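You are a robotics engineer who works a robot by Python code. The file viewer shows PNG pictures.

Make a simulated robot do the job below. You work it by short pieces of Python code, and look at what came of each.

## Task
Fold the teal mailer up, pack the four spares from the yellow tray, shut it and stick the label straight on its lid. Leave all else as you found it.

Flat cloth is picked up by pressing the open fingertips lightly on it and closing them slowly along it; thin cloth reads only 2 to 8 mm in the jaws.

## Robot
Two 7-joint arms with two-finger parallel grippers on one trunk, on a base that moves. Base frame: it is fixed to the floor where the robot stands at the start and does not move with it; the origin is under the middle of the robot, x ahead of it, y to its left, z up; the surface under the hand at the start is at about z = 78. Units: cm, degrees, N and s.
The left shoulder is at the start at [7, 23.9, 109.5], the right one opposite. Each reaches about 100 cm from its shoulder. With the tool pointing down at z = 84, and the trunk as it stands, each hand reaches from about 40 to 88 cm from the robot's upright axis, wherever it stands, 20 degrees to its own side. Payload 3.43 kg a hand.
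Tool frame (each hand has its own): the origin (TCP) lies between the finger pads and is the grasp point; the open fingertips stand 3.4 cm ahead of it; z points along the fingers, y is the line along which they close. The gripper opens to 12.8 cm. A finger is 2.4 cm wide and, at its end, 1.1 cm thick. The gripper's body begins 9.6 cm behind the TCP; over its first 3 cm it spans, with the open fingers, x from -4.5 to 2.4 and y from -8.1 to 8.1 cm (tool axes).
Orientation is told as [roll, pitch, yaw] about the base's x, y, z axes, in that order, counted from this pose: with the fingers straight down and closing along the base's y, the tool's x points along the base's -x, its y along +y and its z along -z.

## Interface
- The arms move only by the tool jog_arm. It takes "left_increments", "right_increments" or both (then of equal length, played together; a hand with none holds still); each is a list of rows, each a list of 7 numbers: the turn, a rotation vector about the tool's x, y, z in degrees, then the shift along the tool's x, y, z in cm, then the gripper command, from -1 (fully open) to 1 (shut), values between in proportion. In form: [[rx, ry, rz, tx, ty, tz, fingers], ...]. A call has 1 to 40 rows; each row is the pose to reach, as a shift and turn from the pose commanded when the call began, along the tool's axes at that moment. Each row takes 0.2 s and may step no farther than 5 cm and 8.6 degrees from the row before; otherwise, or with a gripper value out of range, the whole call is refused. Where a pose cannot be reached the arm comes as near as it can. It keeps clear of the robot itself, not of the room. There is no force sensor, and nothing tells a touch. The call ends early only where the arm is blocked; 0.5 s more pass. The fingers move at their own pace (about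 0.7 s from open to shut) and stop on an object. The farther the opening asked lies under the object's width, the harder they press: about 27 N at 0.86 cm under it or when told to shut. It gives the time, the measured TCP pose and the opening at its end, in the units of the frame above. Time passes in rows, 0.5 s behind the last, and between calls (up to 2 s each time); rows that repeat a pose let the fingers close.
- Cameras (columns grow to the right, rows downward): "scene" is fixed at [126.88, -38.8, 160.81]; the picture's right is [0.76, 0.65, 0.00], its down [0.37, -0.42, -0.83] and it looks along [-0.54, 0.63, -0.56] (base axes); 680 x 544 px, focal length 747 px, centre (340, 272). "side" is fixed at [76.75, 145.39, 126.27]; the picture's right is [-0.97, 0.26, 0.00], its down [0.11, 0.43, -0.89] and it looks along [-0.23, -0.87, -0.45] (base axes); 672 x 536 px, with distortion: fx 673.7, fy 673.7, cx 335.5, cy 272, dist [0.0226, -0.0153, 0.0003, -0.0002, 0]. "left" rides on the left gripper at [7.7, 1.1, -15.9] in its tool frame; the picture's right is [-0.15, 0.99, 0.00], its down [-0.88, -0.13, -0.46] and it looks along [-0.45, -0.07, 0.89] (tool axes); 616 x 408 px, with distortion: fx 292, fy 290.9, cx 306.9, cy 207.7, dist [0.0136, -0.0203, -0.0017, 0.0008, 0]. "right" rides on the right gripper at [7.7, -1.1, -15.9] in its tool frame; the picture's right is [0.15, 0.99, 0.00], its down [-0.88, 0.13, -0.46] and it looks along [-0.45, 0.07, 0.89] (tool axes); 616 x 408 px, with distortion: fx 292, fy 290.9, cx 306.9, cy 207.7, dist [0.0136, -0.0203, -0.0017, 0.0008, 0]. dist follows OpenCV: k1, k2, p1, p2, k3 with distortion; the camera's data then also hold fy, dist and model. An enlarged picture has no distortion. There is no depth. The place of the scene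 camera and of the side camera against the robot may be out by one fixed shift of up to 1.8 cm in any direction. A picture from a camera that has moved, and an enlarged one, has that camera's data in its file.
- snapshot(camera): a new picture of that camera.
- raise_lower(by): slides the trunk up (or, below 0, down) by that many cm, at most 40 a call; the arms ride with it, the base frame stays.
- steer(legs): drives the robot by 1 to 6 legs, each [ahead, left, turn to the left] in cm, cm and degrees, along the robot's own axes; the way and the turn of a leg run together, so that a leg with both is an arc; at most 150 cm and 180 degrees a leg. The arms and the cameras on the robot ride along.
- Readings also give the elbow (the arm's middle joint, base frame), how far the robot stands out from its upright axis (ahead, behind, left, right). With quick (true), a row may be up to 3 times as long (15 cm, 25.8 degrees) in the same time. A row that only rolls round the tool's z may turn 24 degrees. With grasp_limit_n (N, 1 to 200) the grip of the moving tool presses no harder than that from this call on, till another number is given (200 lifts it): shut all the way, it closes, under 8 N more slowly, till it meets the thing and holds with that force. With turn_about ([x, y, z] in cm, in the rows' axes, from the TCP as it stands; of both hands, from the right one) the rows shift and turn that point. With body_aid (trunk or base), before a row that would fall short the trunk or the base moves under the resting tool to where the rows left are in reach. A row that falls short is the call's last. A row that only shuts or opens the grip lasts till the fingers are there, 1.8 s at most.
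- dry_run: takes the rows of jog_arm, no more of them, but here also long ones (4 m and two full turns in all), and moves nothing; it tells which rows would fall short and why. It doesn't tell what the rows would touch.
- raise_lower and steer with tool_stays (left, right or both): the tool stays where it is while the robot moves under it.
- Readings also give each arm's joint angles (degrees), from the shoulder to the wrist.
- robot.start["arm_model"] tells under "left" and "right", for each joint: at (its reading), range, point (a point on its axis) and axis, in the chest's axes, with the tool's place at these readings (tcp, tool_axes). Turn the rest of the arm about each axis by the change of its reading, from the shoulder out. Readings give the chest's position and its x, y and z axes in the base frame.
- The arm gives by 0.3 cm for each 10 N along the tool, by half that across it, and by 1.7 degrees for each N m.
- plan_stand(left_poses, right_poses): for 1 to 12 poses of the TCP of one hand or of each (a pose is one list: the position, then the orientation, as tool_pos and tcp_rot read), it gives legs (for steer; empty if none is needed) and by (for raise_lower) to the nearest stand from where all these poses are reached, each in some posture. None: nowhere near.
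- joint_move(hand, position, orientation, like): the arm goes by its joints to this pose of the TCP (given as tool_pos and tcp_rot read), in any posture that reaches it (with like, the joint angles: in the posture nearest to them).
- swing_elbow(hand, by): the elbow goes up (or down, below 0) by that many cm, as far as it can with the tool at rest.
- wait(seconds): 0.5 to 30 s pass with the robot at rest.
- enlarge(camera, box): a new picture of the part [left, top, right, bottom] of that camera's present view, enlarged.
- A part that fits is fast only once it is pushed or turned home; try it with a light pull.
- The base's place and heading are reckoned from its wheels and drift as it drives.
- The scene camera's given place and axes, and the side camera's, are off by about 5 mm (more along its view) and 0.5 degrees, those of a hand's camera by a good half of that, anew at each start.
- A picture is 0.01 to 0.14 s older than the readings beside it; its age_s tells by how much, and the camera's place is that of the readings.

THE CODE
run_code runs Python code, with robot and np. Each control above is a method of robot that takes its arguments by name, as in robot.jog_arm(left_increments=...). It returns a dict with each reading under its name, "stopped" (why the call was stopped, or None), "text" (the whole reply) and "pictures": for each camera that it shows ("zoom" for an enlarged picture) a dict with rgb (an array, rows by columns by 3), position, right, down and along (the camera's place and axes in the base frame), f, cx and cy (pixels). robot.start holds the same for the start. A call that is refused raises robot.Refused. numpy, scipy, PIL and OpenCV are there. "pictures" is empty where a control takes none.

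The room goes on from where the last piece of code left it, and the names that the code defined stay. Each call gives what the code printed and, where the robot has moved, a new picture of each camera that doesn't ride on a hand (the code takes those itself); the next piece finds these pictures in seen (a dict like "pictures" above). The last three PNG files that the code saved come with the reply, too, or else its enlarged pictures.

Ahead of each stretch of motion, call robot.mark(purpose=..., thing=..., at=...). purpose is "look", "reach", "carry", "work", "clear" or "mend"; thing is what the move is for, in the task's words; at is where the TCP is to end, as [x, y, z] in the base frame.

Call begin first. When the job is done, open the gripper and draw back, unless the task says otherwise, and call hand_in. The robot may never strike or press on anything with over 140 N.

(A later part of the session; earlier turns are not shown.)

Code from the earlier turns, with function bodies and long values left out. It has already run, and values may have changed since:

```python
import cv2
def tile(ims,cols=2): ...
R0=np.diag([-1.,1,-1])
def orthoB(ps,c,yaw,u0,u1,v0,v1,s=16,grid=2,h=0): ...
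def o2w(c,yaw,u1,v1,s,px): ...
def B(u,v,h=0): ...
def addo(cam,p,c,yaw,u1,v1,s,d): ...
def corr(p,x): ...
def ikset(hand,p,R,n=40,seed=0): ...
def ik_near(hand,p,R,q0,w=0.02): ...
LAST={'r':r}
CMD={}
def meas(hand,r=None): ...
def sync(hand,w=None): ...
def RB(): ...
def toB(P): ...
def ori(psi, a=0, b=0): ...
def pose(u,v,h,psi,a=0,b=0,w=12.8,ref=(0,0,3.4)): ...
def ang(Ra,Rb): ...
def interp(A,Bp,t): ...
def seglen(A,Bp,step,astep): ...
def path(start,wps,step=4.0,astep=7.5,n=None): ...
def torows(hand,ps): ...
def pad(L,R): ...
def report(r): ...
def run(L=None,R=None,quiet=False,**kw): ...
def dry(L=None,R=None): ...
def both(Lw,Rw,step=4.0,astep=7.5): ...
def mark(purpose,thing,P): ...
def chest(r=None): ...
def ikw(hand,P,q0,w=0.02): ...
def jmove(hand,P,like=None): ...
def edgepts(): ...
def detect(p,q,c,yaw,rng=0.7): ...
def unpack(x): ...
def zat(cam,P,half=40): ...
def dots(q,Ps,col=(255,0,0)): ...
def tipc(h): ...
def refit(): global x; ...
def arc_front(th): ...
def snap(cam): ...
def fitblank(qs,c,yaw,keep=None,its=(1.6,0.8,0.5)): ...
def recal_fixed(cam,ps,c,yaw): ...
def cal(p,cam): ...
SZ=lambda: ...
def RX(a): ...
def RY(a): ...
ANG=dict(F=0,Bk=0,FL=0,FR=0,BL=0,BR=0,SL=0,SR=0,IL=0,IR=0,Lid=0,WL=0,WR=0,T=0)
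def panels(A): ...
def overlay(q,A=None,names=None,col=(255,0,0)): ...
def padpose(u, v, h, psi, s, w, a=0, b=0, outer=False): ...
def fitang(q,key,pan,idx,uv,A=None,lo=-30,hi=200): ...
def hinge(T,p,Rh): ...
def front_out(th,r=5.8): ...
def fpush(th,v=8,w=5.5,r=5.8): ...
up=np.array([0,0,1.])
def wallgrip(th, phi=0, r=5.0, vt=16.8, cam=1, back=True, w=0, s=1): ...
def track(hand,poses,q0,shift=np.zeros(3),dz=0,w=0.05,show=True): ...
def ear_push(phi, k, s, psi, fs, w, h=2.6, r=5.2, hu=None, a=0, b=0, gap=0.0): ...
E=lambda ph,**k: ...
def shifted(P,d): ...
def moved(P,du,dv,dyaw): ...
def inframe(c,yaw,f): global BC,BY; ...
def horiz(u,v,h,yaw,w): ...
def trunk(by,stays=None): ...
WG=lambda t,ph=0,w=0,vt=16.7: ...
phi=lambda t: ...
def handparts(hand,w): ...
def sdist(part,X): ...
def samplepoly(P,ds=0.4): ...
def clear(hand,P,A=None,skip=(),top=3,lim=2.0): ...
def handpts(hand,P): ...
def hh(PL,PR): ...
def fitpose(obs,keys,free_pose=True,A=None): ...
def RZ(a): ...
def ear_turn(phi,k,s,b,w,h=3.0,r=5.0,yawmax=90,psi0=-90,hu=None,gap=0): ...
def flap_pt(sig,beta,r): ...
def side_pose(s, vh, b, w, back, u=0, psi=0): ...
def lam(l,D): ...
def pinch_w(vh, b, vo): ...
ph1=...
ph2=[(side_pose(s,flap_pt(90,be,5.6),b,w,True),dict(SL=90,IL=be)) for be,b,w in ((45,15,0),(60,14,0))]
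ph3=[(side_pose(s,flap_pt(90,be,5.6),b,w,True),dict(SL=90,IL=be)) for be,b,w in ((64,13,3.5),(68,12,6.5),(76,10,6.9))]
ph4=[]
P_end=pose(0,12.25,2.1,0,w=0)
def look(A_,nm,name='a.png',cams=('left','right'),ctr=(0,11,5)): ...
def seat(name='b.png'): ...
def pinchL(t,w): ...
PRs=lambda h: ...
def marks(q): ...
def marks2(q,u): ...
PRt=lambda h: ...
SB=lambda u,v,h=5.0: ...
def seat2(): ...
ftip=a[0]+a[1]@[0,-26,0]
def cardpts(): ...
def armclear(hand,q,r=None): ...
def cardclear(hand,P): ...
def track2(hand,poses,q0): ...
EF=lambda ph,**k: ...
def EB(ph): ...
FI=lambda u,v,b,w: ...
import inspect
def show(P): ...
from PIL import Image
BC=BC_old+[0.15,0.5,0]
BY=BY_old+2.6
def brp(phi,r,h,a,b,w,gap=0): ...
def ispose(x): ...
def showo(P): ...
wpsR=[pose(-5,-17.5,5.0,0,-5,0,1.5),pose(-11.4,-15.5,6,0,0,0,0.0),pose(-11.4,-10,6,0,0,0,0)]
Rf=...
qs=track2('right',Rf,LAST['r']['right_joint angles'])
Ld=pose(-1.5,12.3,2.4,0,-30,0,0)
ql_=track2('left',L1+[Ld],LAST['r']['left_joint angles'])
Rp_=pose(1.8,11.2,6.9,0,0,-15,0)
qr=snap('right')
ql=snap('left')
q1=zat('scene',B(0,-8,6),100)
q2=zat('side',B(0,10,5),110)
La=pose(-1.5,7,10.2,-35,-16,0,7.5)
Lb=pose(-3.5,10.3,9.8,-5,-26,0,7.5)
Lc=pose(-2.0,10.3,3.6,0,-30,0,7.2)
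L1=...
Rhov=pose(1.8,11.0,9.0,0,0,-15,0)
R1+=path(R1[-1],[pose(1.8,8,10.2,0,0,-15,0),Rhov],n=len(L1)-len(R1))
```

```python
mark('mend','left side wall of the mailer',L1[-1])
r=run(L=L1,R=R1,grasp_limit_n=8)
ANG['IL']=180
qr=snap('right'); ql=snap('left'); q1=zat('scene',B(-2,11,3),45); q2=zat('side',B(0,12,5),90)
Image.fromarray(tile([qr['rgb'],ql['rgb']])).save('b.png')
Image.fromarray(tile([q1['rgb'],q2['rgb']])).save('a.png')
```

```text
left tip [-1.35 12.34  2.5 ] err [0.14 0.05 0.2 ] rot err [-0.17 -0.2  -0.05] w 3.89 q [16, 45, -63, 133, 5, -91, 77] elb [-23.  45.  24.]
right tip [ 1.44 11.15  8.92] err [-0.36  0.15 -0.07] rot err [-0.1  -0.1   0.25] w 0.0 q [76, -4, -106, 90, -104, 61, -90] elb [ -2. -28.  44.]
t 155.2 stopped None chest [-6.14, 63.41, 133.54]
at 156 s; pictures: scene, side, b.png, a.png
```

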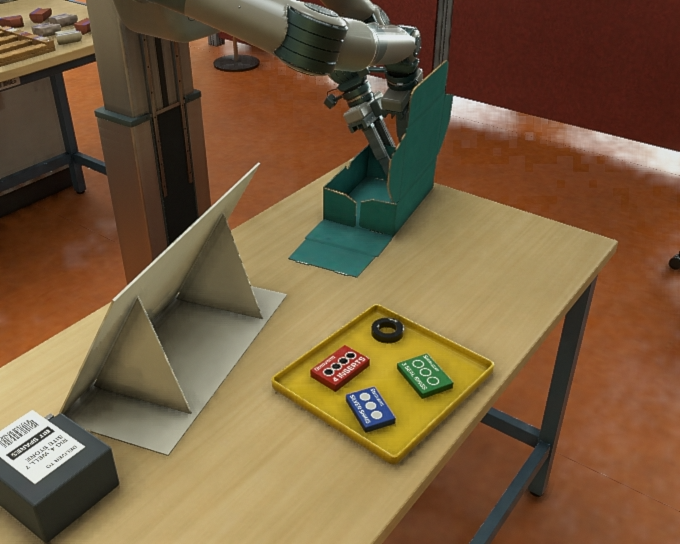

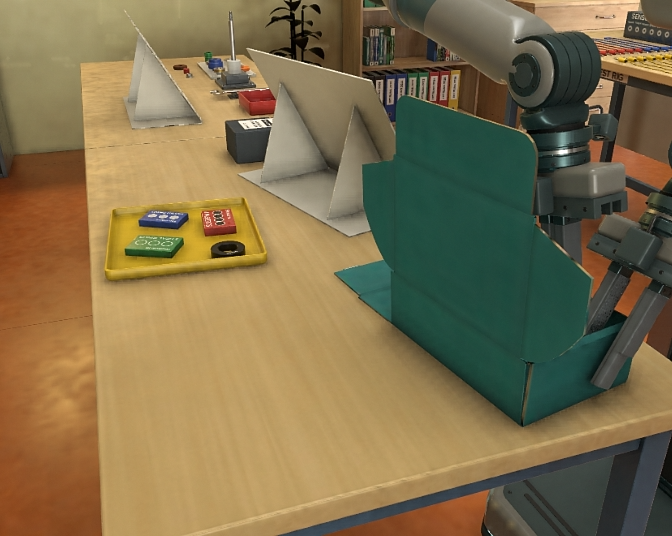

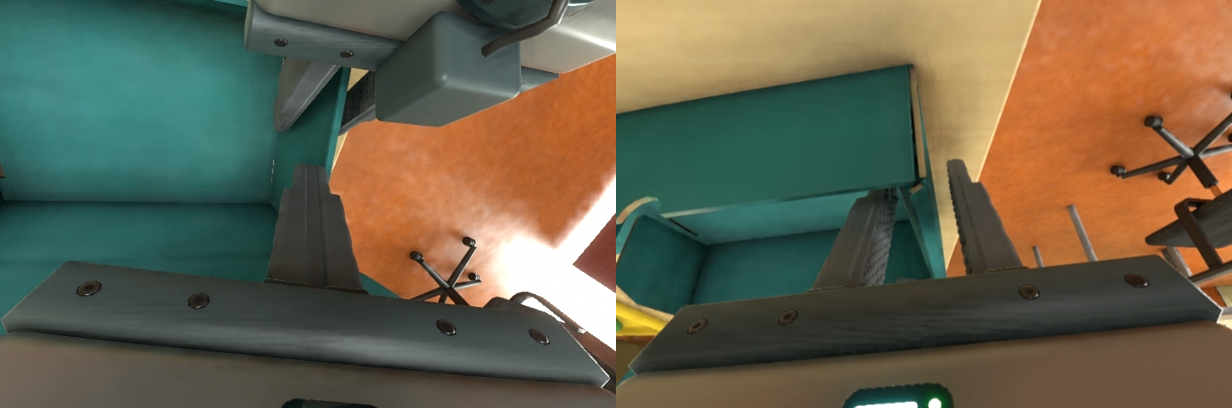

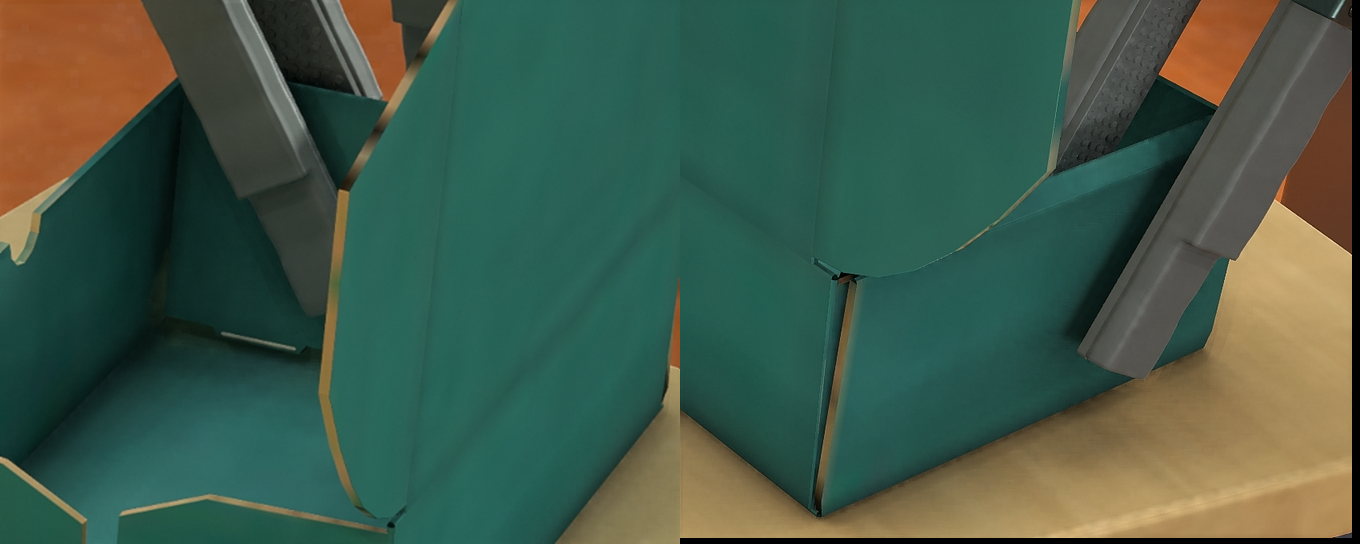

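```python
r=run(L=[CMD['left']],grasp_limit_n=10)
qr=snap('right'); ql=snap('left'); q1=zat('scene',B(-2,11,3),45); q2=zat('side',B(0,12,5),90)
Image.fromarray(tile([qr['rgb'],overlay(ql,names=['F','SL','IL'])])).save('b.png')
Image.fromarray(tile([q1['rgb'],overlay(q2,names=['SL','Bk'])])).save('a.png')
```

```text
left tip [-1.4  12.33  2.47] err [0.11 0.04 0.18] rot err [-0.17  0.3  -0.05] w 0.89 q [16, 45, -63, 133, 5, -91, 77] elb [-23.  45.  25.]
right tip [ 1.41 11.16  8.93] err [-0.39  0.17 -0.06] rot err [-0.1  -0.1   0.25] w 0.0 q [76, -4, -106, 90, -104, 61, -90] elb [ -2. -28.  44.]
t 157.5 stopped None chest [-6.13, 63.41, 133.54]
at 158 s; pictures: scene, side, b.png, a.png
```

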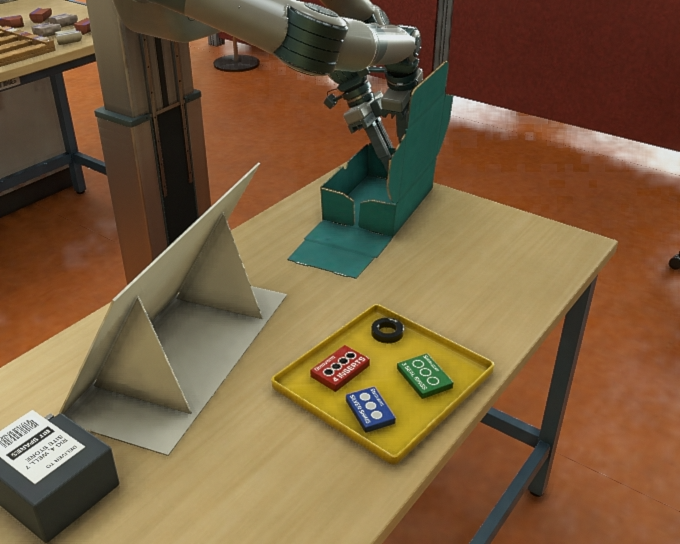

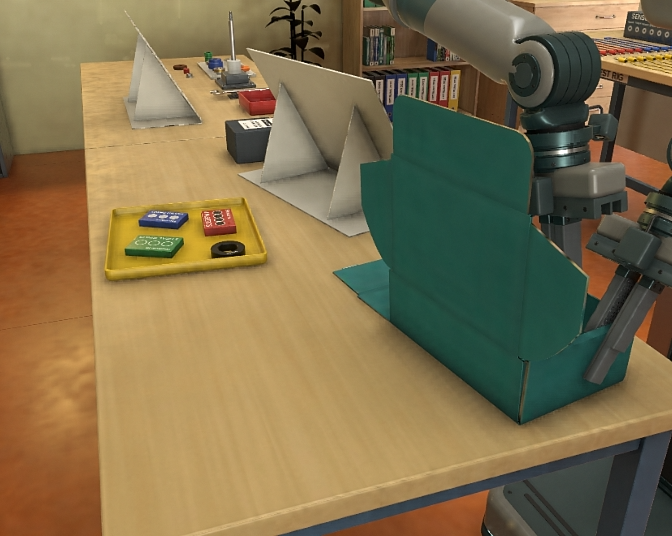

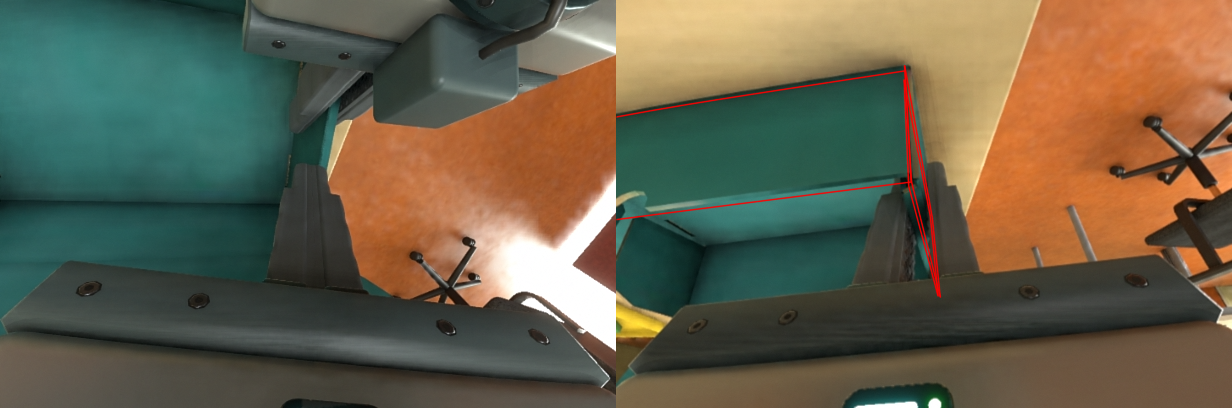

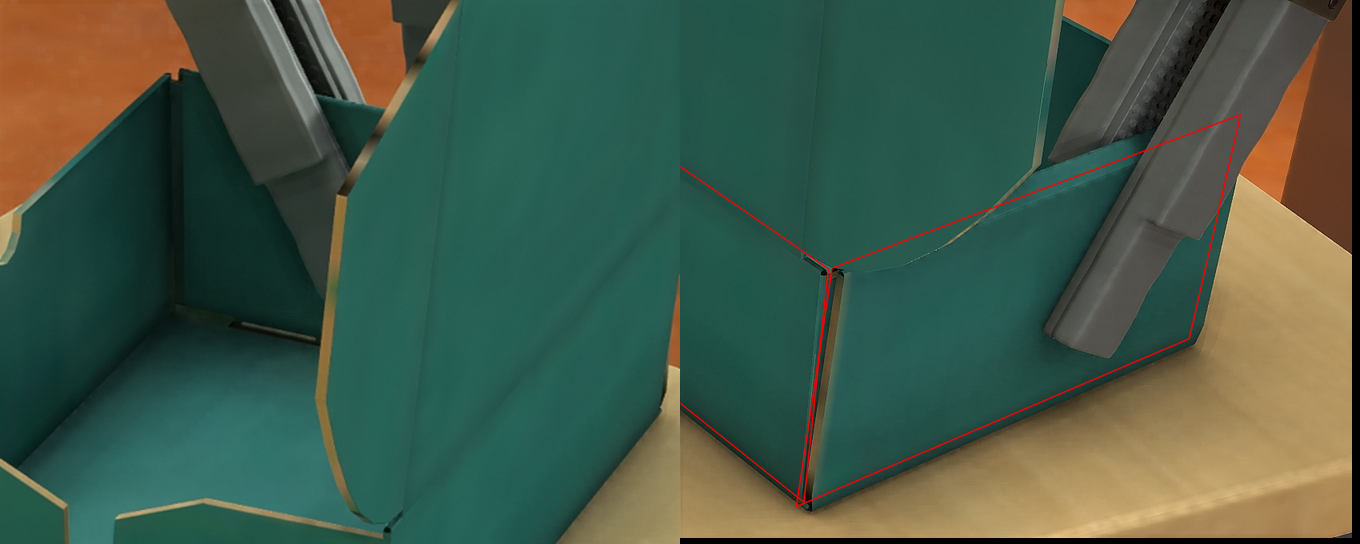

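```python
qa0=zat('scene',B(-4.5,11.8,0.3),18); qb0=zat('right',B(4.3,11.8,0.2),35)
Pp=pose(2.0,11.1,6.95,0,0,-15,0)
mark('mend','left roll-over tabs of the mailer',Pp)
r=run(R=[pose(2.0,11.05,8.2,0,0,-15,0),pose(2.0,11.1,7.5,0,0,-15,0),Pp])
qa=zat('scene',B(-4.5,11.8,0.3),18); qb=zat('right',B(4.3,11.8,0.2),35); q2=zat('side',B(0,12,5),90); ql=snap('left')
Image.fromarray(tile([qa0['rgb'],qa['rgb'],qb0['rgb'],qb['rgb']])).save('a.png')
Image.fromarray(tile([q2['rgb'],ql['rgb']])).save('b.png')
```

```text
left tip [-1.36 12.39  2.4 ] err [0.15 0.11 0.11] rot err [-0.35  0.2  -0.15] w 0.93 q [16, 45, -62, 133, 5, -90, 77] elb [-23.  46.  24.]
right tip [ 1.62 11.12  7.68] err [-0.38 -0.01  0.72] rot err [ 0.6  -0.1   0.15] w 0.0 q [75, -4, -106, 88, -105, 60, -92] elb [ -3. -28.  43.]
t 158.6 stopped None chest [-6.45, 63.24, 133.66]
at 159 s; pictures: scene, side, a.png, b.png
```

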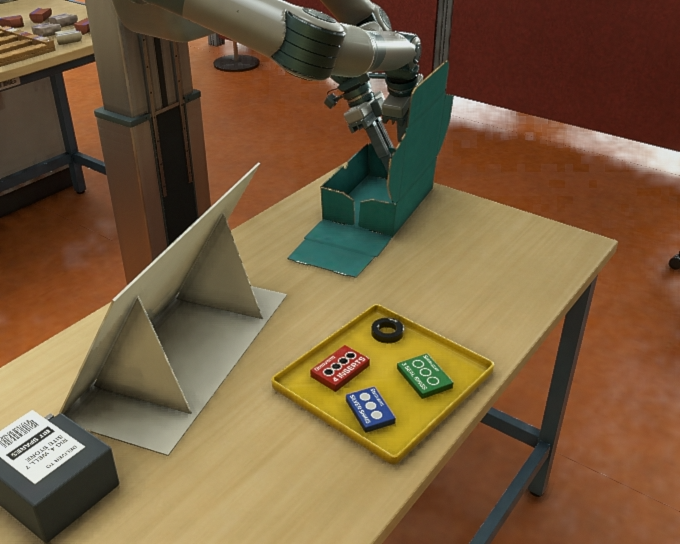

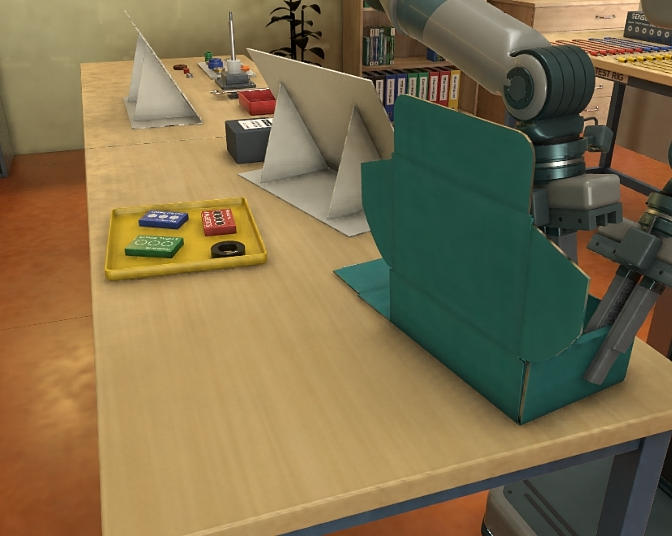

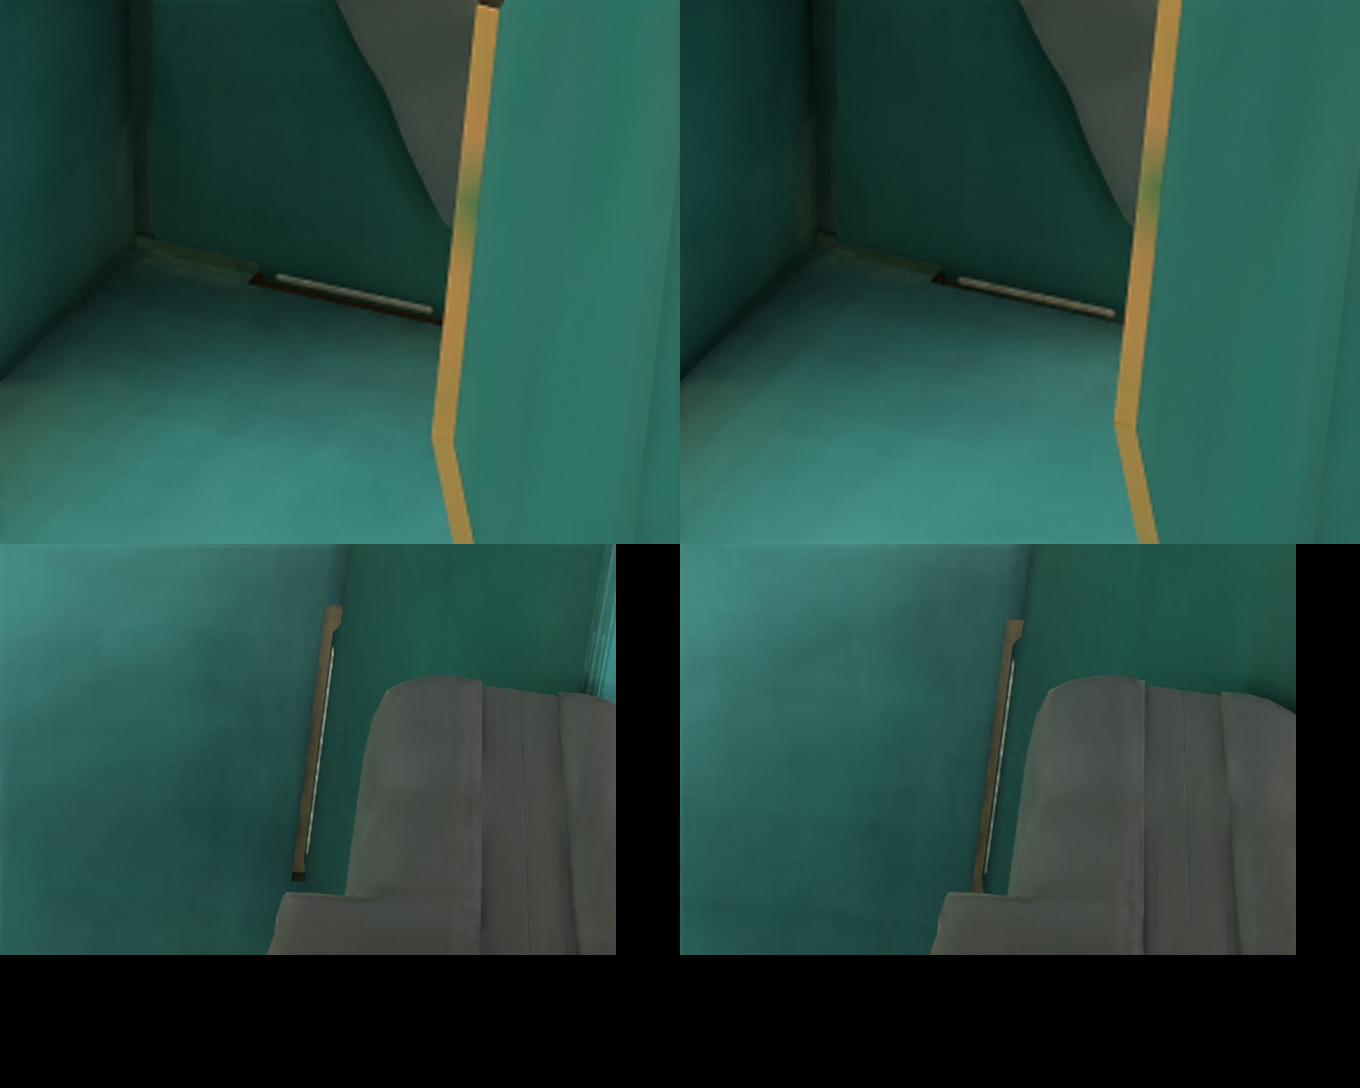

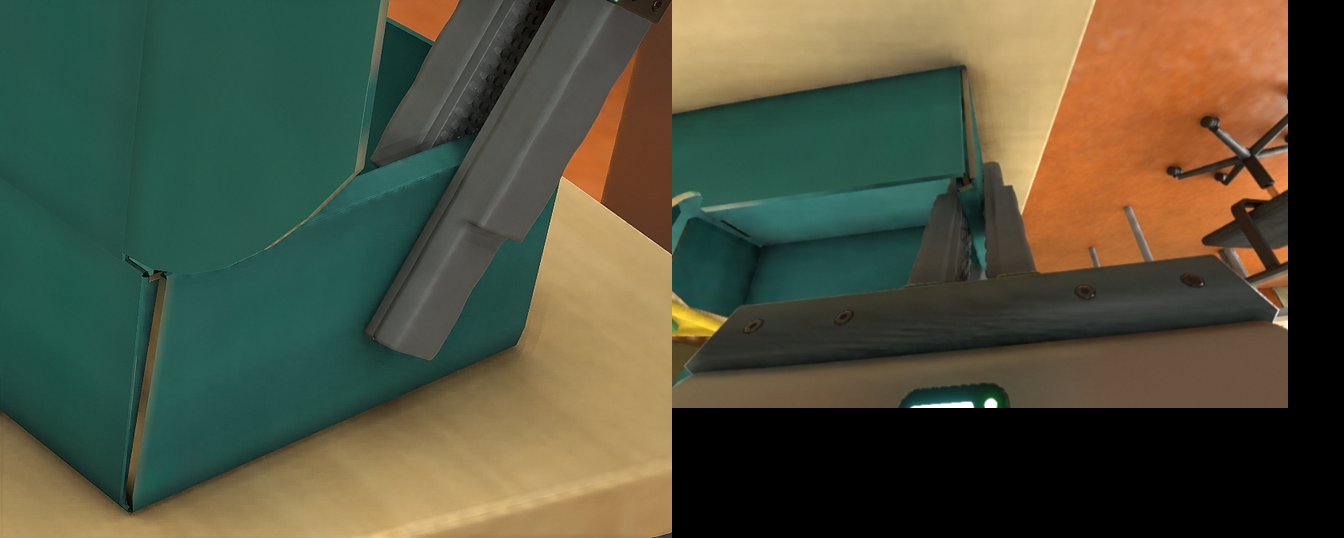

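```python
ims=[]
for k in ['qc','qd','z3','z4','za','zb']:
    v=globals().get(k)
    if isinstance(v,dict) and 'rgb' in v:
        im=v['rgb'].copy(); cv2.putText(im,k,(10,30),0,1,(255,255,0),2); ims.append(im); print(k,np.round(v['position'],1),v['f'])
Image.fromarray(tile(ims,2)).save('a.png')
print(marks,marks2)
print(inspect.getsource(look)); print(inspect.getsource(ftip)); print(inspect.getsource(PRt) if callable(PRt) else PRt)
```

```text
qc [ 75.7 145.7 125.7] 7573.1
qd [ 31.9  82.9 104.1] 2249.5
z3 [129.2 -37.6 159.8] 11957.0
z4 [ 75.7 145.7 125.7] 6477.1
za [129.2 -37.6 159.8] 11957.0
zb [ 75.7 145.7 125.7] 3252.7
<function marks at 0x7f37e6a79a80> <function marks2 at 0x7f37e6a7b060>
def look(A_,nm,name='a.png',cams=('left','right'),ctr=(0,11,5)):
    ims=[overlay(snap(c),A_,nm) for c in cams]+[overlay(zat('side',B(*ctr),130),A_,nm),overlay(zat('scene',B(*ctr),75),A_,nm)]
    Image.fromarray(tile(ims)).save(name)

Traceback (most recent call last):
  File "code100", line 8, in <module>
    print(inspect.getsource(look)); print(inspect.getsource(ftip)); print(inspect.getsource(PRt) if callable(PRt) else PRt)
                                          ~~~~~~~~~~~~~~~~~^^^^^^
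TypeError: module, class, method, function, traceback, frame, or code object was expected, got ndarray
at 159 s; pictures: a.png
```

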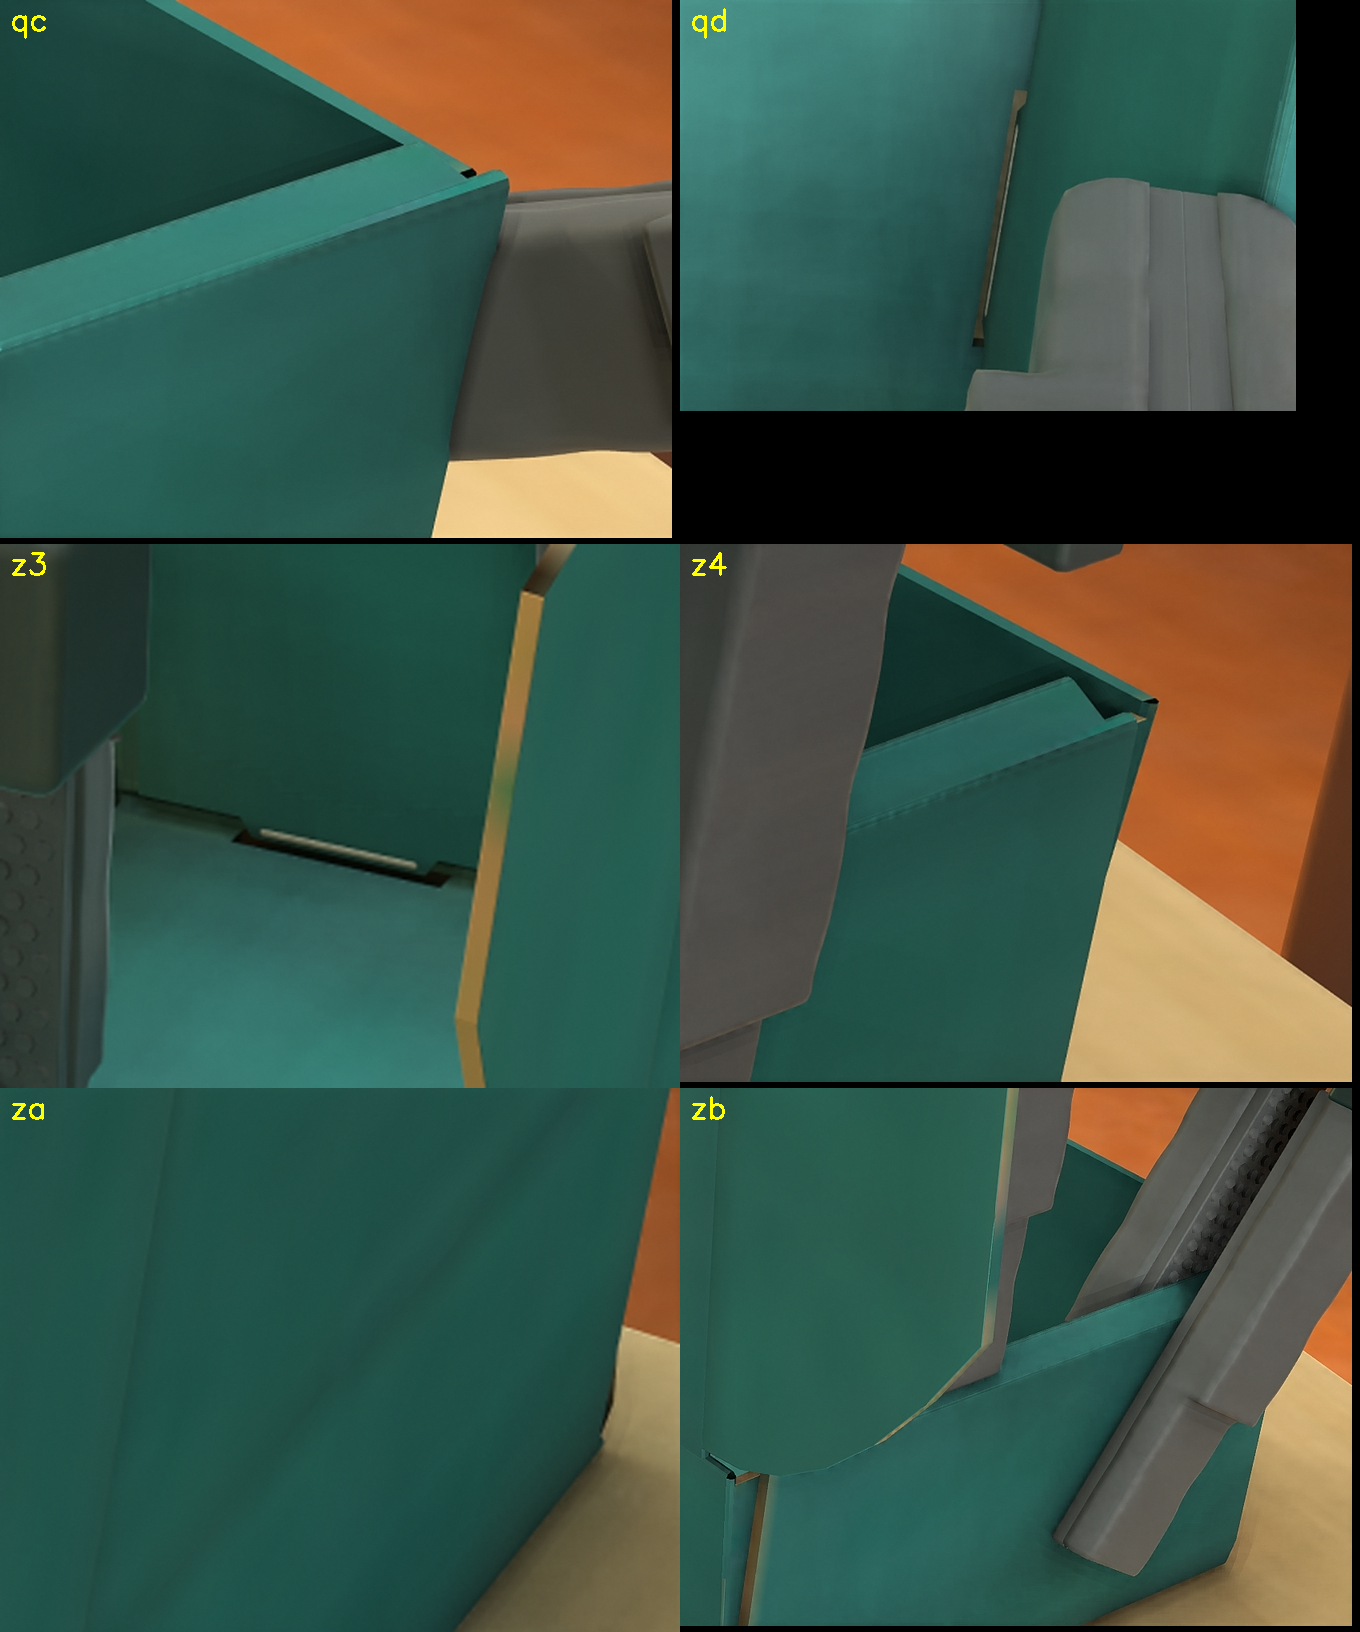

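```python
z1=zat('left',B(-8,12.2,7.8),28); z2=zat('side',B(7,12.2,8),25); z3=zat('scene',B(-7.5,12,7.5),16); z4=zat('right',B(-3,12,8),60)
Image.fromarray(tile([z1['rgb'],z2['rgb'],z3['rgb'],z4['rgb']])).save('a.png')
```

```text
at 159 s; pictures: a.png
```

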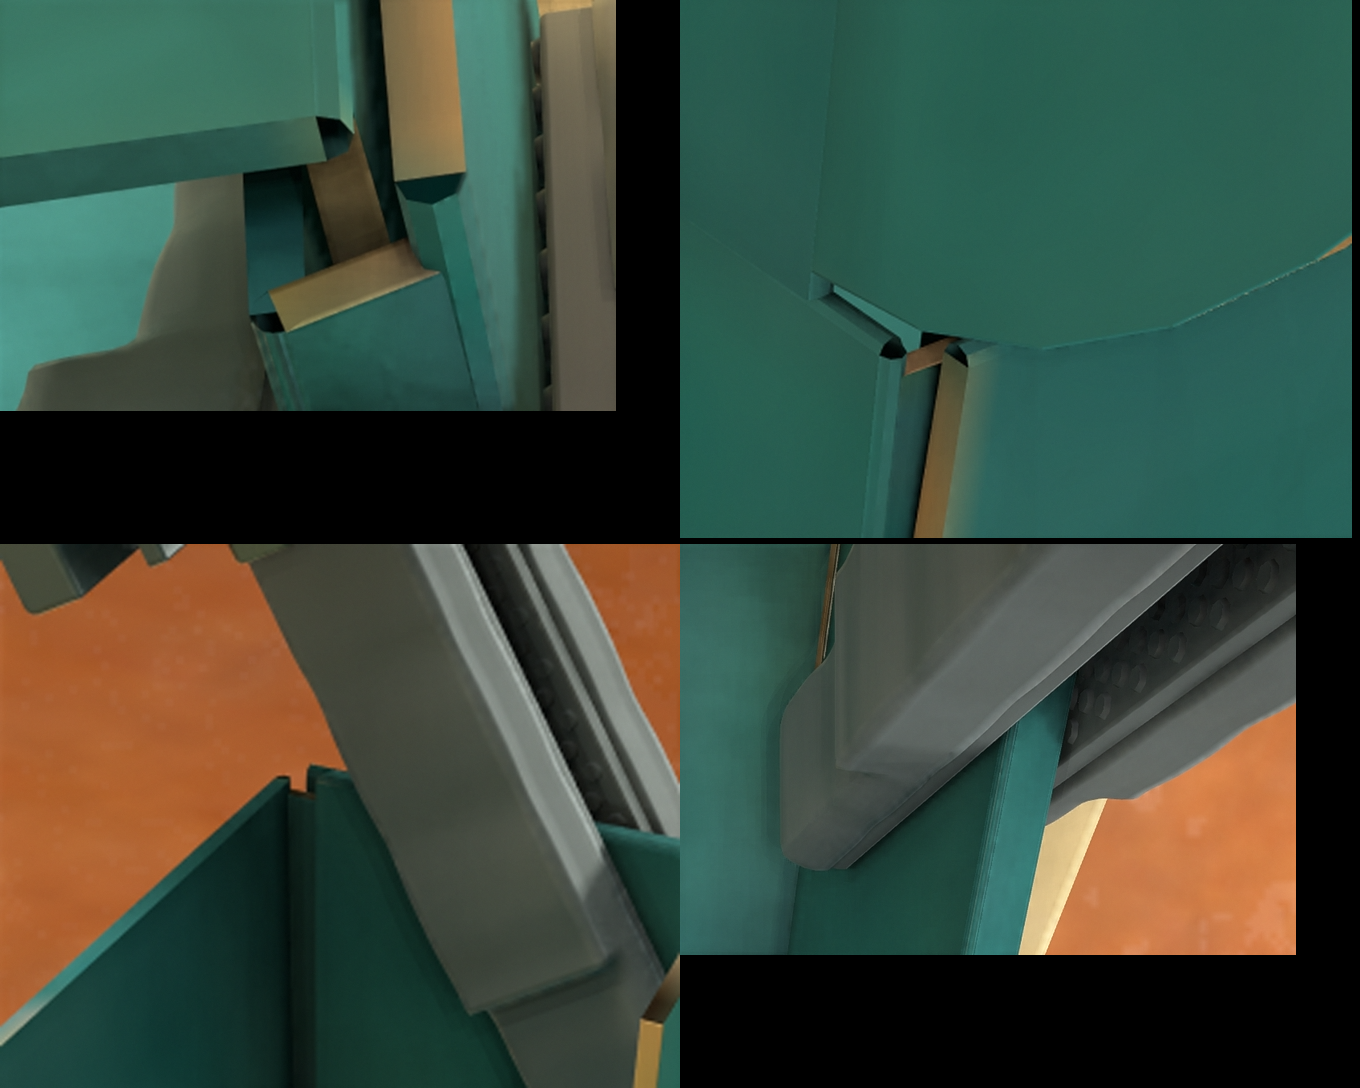

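```python
Lq=shifted(CMD['left'],-0.8*up); Pp2=pose(2.0,11.1,6.65,0,0,-15,0)
mark('mend','left roll-over tabs of the mailer',Pp2)
r=run(L=path(CMD['left'],[Lq],n=2),R=path(CMD['right'],[Pp2],n=2))
qa2=zat('scene',B(-4.5,11.8,0.3),18); qb2=zat('right',B(4.3,11.8,0.2),35); z1b=zat('left',B(-8,12.2,7.8),28)
Image.fromarray(tile([qa['rgb'],qa2['rgb'],z1b['rgb'],qb2['rgb']])).save('a.png')
```

```text
left tip [-1.4  12.45  2.27] err [0.1  0.17 0.77] rot err [-0.35 -0.1   0.05] w 0.95 q [16, 45, -62, 133, 5, -90, 77] elb [-24.  45.  25.]
right tip [ 1.56 11.16  7.55] err [-0.44  0.02  0.89] rot err [ 0.7  -0.1   0.15] w 0.0 q [75, -4, -106, 88, -105, 59, -92] elb [ -3. -28.  44.]
t 159.6 stopped None chest [-6.54, 63.27, 133.54]
at 160 s; pictures: scene, side, a.png
```

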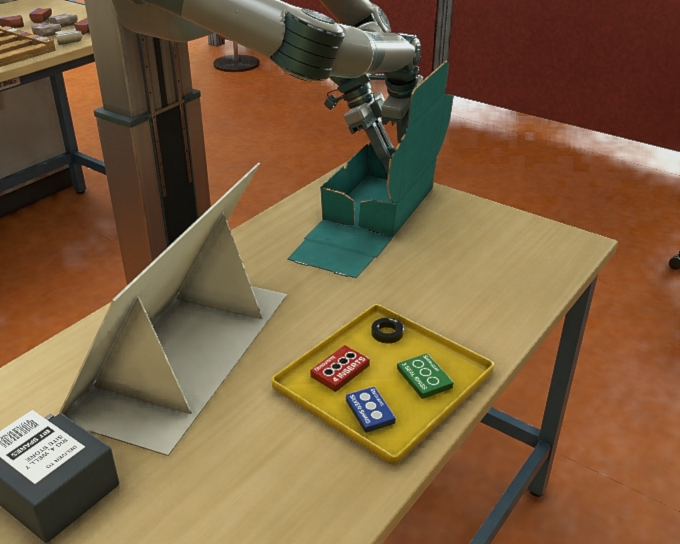

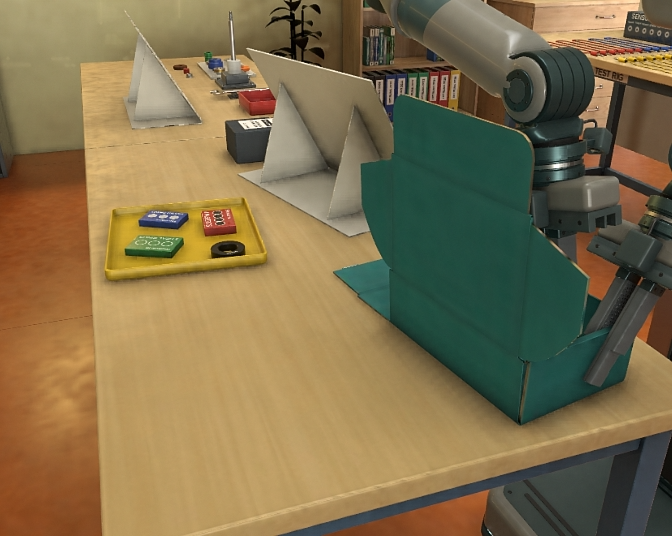

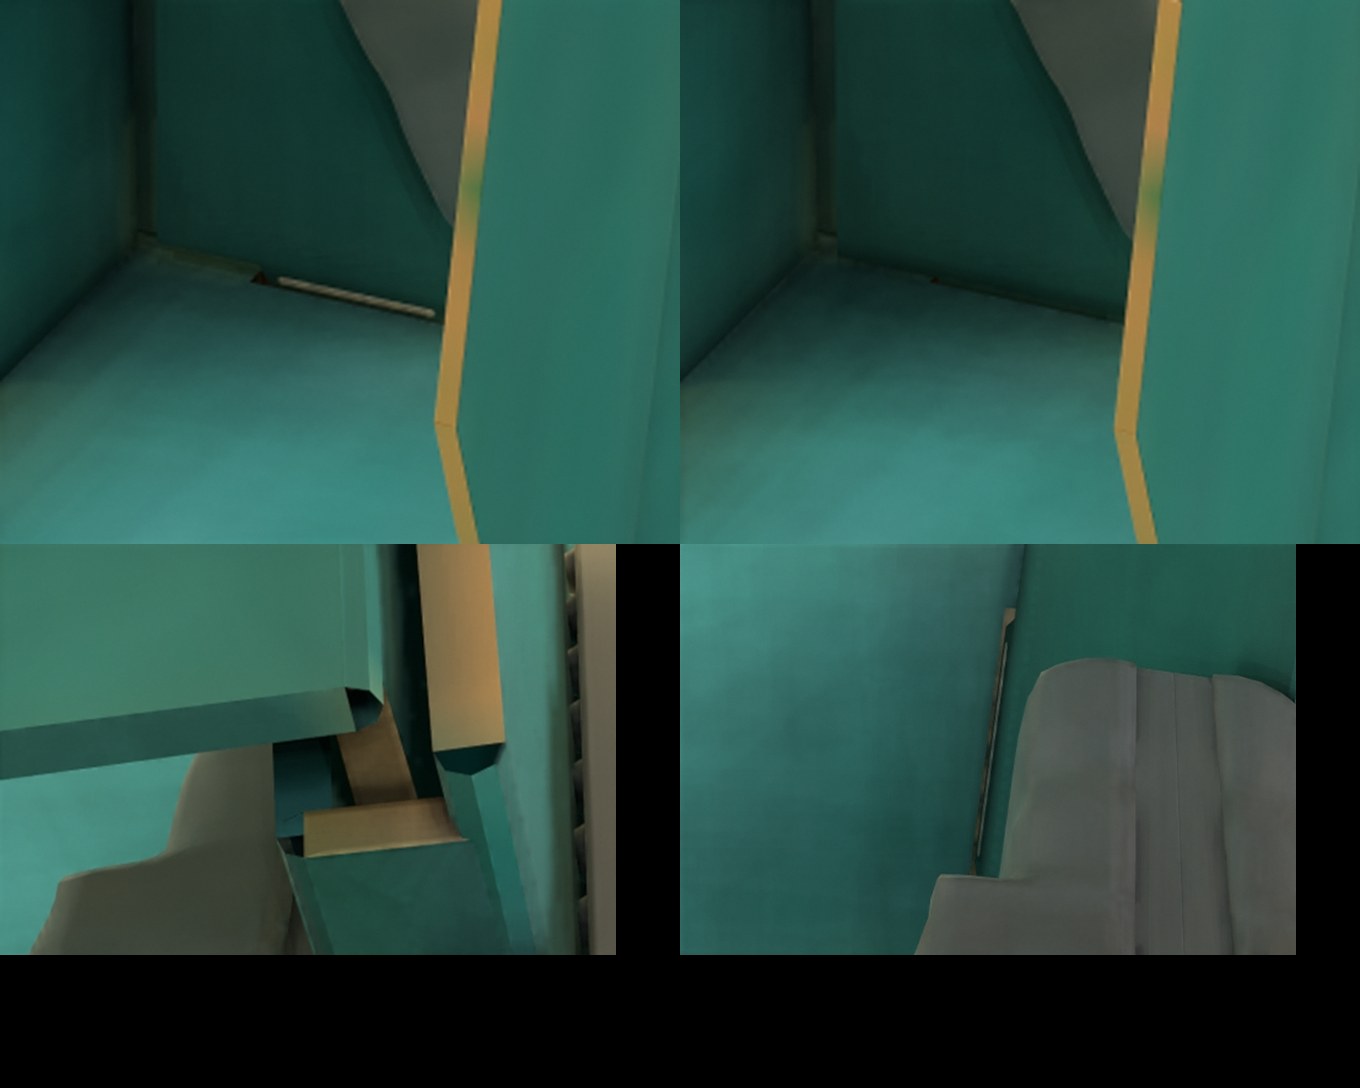

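```python
Rt=P_end[1]@R0.T; ot=P_end[0]+3.4*P_end[1][:,2]-Rt@np.array([0,12.25,2.1])
LT=[]
for P,A in ph1+ph2+ph3+ph4:
    t=(P[0]+3.4*P[1][:,2]-ot)@Rt; z=Rt.T@P[1][:,2]; b=np.degrees(np.arctan2(-z[1],-z[2])); LT.append((t[1],t[2],b,P[2],A['SL'],A['IL']))
    w=P[2]; d=np.array([np.cos(np.radians(b)),-np.sin(np.radians(b))])
    hi=flap_pt(A['SL'],A['IL'],0)
    back=np.array(t[1:])-d*(w/2+1.0); padc=np.array(t[1:])-d*(w/2)
    al=np.radians(A['SL']+A['IL']); e=np.array([np.cos(al),np.sin(al)]); n=np.array([np.sin(al),-np.cos(al)])
    print(np.round(LT[-1],2),'back r,n',((back-hi)@e).round(2),((back-hi)@n).round(2),'pad r,n',((padc-hi)@e).round(2),((padc-hi)@n).round(2))
ql=snap('left'); q1=zat('scene',B(0,-20,0),70); qr=snap('right')
xx=fitblank([q1],BC[:2],BY,keep=lambda k,pt: pt[1]<-13 and abs(pt[0])<8.5,its=(0.6,0.4)); print(BC,BY)
Image.fromarray(tile([overlay(q1),overlay(zat('side',B(0,0,8),200))])).save('a.png')
```

```text
[27.85 -1.73 52.    0.    0.    1.8 ] back r,n 5.82 0.81 pad r,n 6.41 1.62
[27.51  0.3  52.    0.    2.5   9.  ] back r,n 5.58 0.14 pad r,n 6.03 1.04
[26.81  2.71 50.    0.    7.5  18.  ] back r,n 5.44 -0.22 pad r,n 5.7 0.75
[25.62  5.41 47.    0.   17.   25.  ] back r,n 5.38 -0.16 pad r,n 5.4 0.84
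[23.86  8.03 42.    0.   30.   25.  ] back r,n 5.29 -0.19 pad r,n 5.16 0.8
[21.66 10.26 36.    0.   43.   25.  ] back r,n 5.29 -0.19 pad r,n 5.04 0.78
[19.03 11.94 30.    0.   56.   25.  ] back r,n 5.29 -0.19 pad r,n 4.93 0.74
[16.1  12.97 24.    0.   69.   25.  ] back r,n 5.29 -0.19 pad r,n 4.82 0.69
[13.25 13.29 20.    0.   81.   25.  ] back r,n 5.29 -0.19 pad r,n 4.7 0.62
[10.87 13.08 17.    0.   91.   25.  ] back r,n 5.29 -0.19 pad r,n 4.6 0.54
[ 9.44 12.42 15.    0.   90.   45.  ] back r,n 5.6 0.0 pad r,n 4.73 0.5
[ 8.46 11.27 14.    0.   90.   60.  ] back r,n 5.6 0.0 pad r,n 4.64 0.28
[ 9.95 10.54 13.    3.5  90.   64.  ] back r,n 5.6 -0.0 pad r,n 4.63 0.22
[11.25  9.91 12.    6.5  90.   68.  ] back r,n 5.6 0.0 pad r,n 4.62 0.17
[11.18  9.26 10.    6.9  90.   76.  ] back r,n 5.6 -0.0 pad r,n 4.6 0.07
[10.06  8.17  7.    7.7  90.   90.  ] back r,n 6.89 0.12 pad r,n 5.9 -0.0
[  9.81   7.02   4.     7.    90.   103.  ] back r,n 6.86 0.29 pad r,n 5.9 -0.0
[  9.85   5.83   2.     6.33  90.   116.  ] back r,n 6.78 0.47 pad r,n 5.9 -0.0
[ 10.15   4.73  -0.     5.6   90.   129.  ] back r,n 6.68 0.63 pad r,n 5.9 -0.0
[ 10.58   3.71  -0.     4.65  90.   142.  ] back r,n 6.52 0.79 pad r,n 5.9 0.0
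[ 11.06   2.97  -0.     3.59  90.   154.  ] back r,n 6.34 0.9 pad r,n 5.9 0.0
[ 11.55   2.5   -0.     2.5   90.   165.  ] back r,n 6.16 0.97 pad r,n 5.9 0.0
[ 11.98   2.26  -0.     1.55  90.   174.  ] back r,n 6.0 0.99 pad r,n 5.9 -0.0
fit [38.24 80.28 15.26] 23 0.03
[38.12 80.02 78.35] 15.549999999999999
at 160 s; pictures: a.png
```

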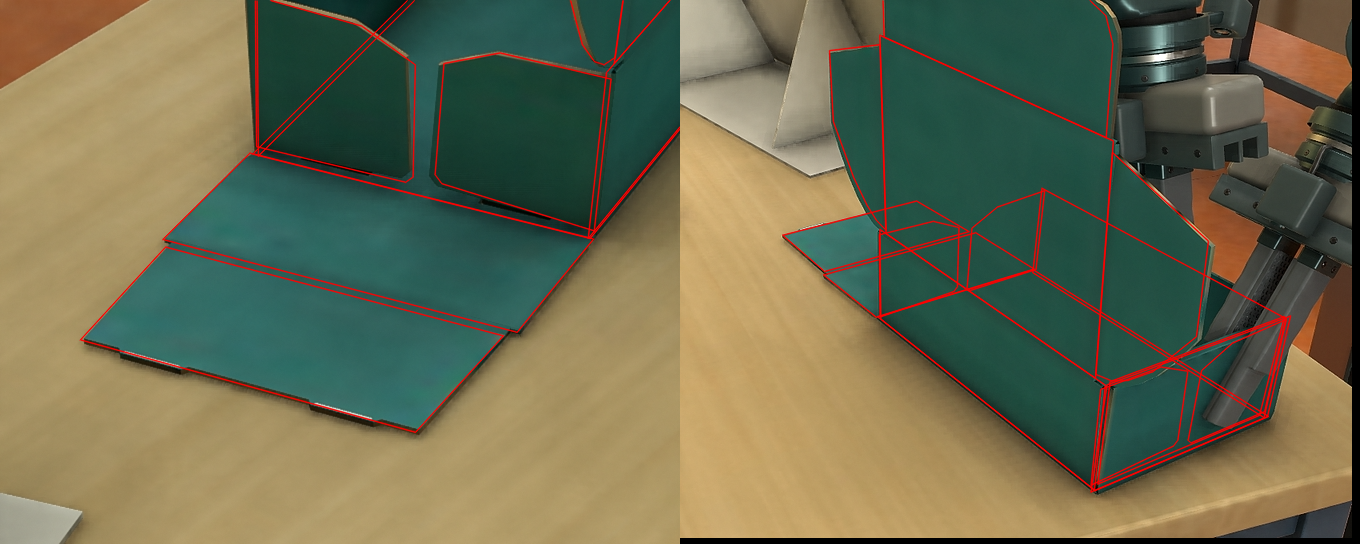

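```python
BC=np.array([38.2,80.25,78.35]); BY=15.3; ANG['F']=87
def rollT(rho,P,dv=0,dh=0):
    piv=B(0,12.7,-0.3); M=RB()@RX(-rho)@RB().T
    return (piv+M@(P[0]-piv)+RB()@np.array([0,dv,dh]),M@P[1],P[2])
def unroll(rho,P,dv=0,dh=0):
    piv=B(0,12.7,-0.3); M=RB()@RX(rho)@RB().T
    return (piv+M@(P[0]-RB()@np.array([0,dv,dh])-piv),M@P[1],P[2])
def rp(vh,b,w,back,a,u=-1.0,along=0):
    # right hand, right flap: lowest tip corner of the inner finger (back or pad side) at (|v|,h); hand leans outward by b
    x=1.2*np.clip(-a/8,-1,1)
    return pose(u-1.2*np.cos(np.radians(a))*np.clip(-a/8,-1,1),-vh[0],vh[1],0,a,-b,w,ref=(x,w/2+(1.05 if back else 0),3.4-along))
q0=LAST['r']['right_joint angles']
for rho in (15,20,25):
  for brel in (30,38):
    for a in (8,0,-10):
        P=rollT(rho,rp((31.3,-0.6),brel,0,True,a,along=2.6))
        qs=track2('right',path(CMD['right'],[P],n=8),q0)
        print(rho,brel,a,show(P)[0],'card',cardclear('right',P),'arm',armclear('right',qs[-1]),qs[-1].round(0))
```

```text
15 30 8 [ -1.4 -30.3   8.2] card 1.9 arm 11.0 [  80.   45. -110.  106.  -89.   59. -131.]
15 30 0 [ -1.  -30.2   8. ] card 2.3 arm 9.3 [  81.   47. -114.  112. -100.   52. -122.]
15 30 -10 [ -0.5 -30.3   8.3] card 1.2 arm 7.9 [  82.   50. -117.  119. -118.   47. -107.]
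15 38 8 [ -1.4 -29.9   8.2] card -0.6 arm 9.6 [  76.   48. -106.  104.  -82.   56. -141.]
15 38 0 [ -1.  -29.8   8. ] card 0.5 arm 7.9 [  78.   51. -110.  110.  -92.   47. -132.]
15 38 -10 [ -0.5 -29.9   8.2] card -1.2 arm 6.0 [  80.   54. -116.  117. -111.   39. -116.]
20 30 8 [ -1.4 -29.4  11.9] card 4.7 arm 14.8 [  84.   43. -110.  110.  -90.   65. -123.]
20 30 0 [ -1.  -29.3  11.7] card 2.8 arm 13.8 [  86.   45. -113.  116. -101.   59. -114.]
20 30 -10 [ -0.5 -29.4  12. ] card 0.8 arm 13.0 [  86.   47. -116.  124. -117.   56. -102.]
20 38 8 [ -1.4 -29.   11.9] card 3.6 arm 13.5 [  81.   47. -107.  109.  -85.   60. -131.]
20 38 0 [ -1.  -28.9  11.7] card 2.6 arm 12.1 [  83.   49. -111.  115.  -96.   53. -123.]
20 38 -10 [ -0.5 -29.   11.9] card 0.1 arm 10.9 [  84.   52. -114.  122. -113.   48. -109.]
25 30 8 [ -1.4 -28.1  15.5] card 5.7 arm 19.0 [  89.   40. -110.  113.  -89.   70. -116.]
25 30 0 [ -1.  -28.1  15.3] card 4.6 arm 18.4 [  90.   41. -113.  119. -100.   66. -108.]
25 30 -10 [ -0.5 -28.1  15.6] card 3.8 arm 17.9 [  91.   43. -115.  127. -115.   64.  -97.]
25 38 8 [ -1.4 -27.8  15.4] card 4.8 arm 17.5 [  86.   44. -107.  112.  -86.   66. -123.]
25 38 0 [ -1.  -27.7  15.3] card 3.5 arm 16.7 [  87.   46. -110.  119.  -97.   60. -115.]
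25 38 -10 [ -0.5 -27.8  15.5] card 2.3 arm 16.0 [  88.   48. -113.  126. -113.   56. -103.]
at 160 s; pictures: none, as the robot has not moved
```

```python
L0=pose(-1.5,12.3,2.15,0,-30,0,0)
RHO,DV,DH=22,3.0,1.0
def tf(s,P): return rollT(RHO*s,P,DV*s,DH*s)
def utf(s,P): return unroll(RHO*s,P,DV*s,DH*s)
Rw=tf(1,rp((31.0,-0.7),32,0,True,4,along=2.7))
Ra=[pose(2.0,11.1,8.4,0,0,-15,0)]
Ra+=path(Ra[0],[pose(1.6,9.5,10.6,0,0,-14,0),pose(0,-10,12,0,2,-11,0),shifted(Rw,RB()@np.array([0,2,0.3])),Rw],step=4.2)
n=len(Ra)+3; Ra+= [Rw]*3
ss=np.clip((np.arange(n)-(n-9))/8,0,1); ss=ss*ss*(3-2*ss)*0.5+ss*0.5
La=[tf(s,L0) for s in ss]
qs=track2('right',Ra,LAST['r']['right_joint angles']); qls=track2('left',La,LAST['r']['left_joint angles'])
for i in range(n): print(i,round(ss[i],2),show(Ra[i])[0],clear('right',utf(ss[i],Ra[i]),top=2,lim=3),hh(La[i],Ra[i]),cardclear('right',Ra[i]),armclear('right',qs[i]))
print(qs[-1].round(0),qls[-1].round(0))
d=dry(L=La,R=Ra)
```

```text
0 0.0 [ 2.  11.1  8.4] [(0.6, 'tip+', 'IL'), (0.64, 'tip+', 'SL')] 3.5 39.9 21.2
1 0.0 [ 1.5  8.4 10.7] [] 4.9 37.4 21.7
2 0.0 [ 1.2  4.6 10.9] [] 6.0 33.8 20.9
3 0.0 [ 0.9  0.8 11.2] [] 6.6 30.2 20.5
4 0.0 [ 0.6 -3.  11.5] [] 9.0 26.6 20.1
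5 0.0 [ 0.3 -6.8 11.8] [] 11.9 23.0 19.6
6 0.08 [ -0.  -10.6  12.1] [] 14.9 19.5 19.2
7 0.2 [ -0.4 -14.3  12.7] [] 19.0 16.1 18.8
8 0.35 [ -0.7 -18.1  13.3] [] 23.7 12.7 18.4
9 0.5 [ -1.  -21.8  13.9] [] 28.7 9.3 18.0
10 0.65 [ -1.2 -25.5  13.9] [(2.63, 'tip-', 'IR')] 33.5 6.0 17.0
11 0.8 [ -1.2 -25.5  13.9] [(0.51, 'tip+', 'IR')] 34.7 6.0 17.0
12 0.92 [ -1.2 -25.5  13.9] [(0.79, 'tip+', 'IR')] 35.6 6.0 17.0
13 1.0 [ -1.2 -25.5  13.9] [(1.76, 'tip+', 'IR')] 36.3 6.0 17.0
[  86.   40. -110.  115.  -95.   64. -113.] [  7.  64. -54. 131.  12. -50.  87.]
every row is in reach
at 160 s; pictures: scene, side
```

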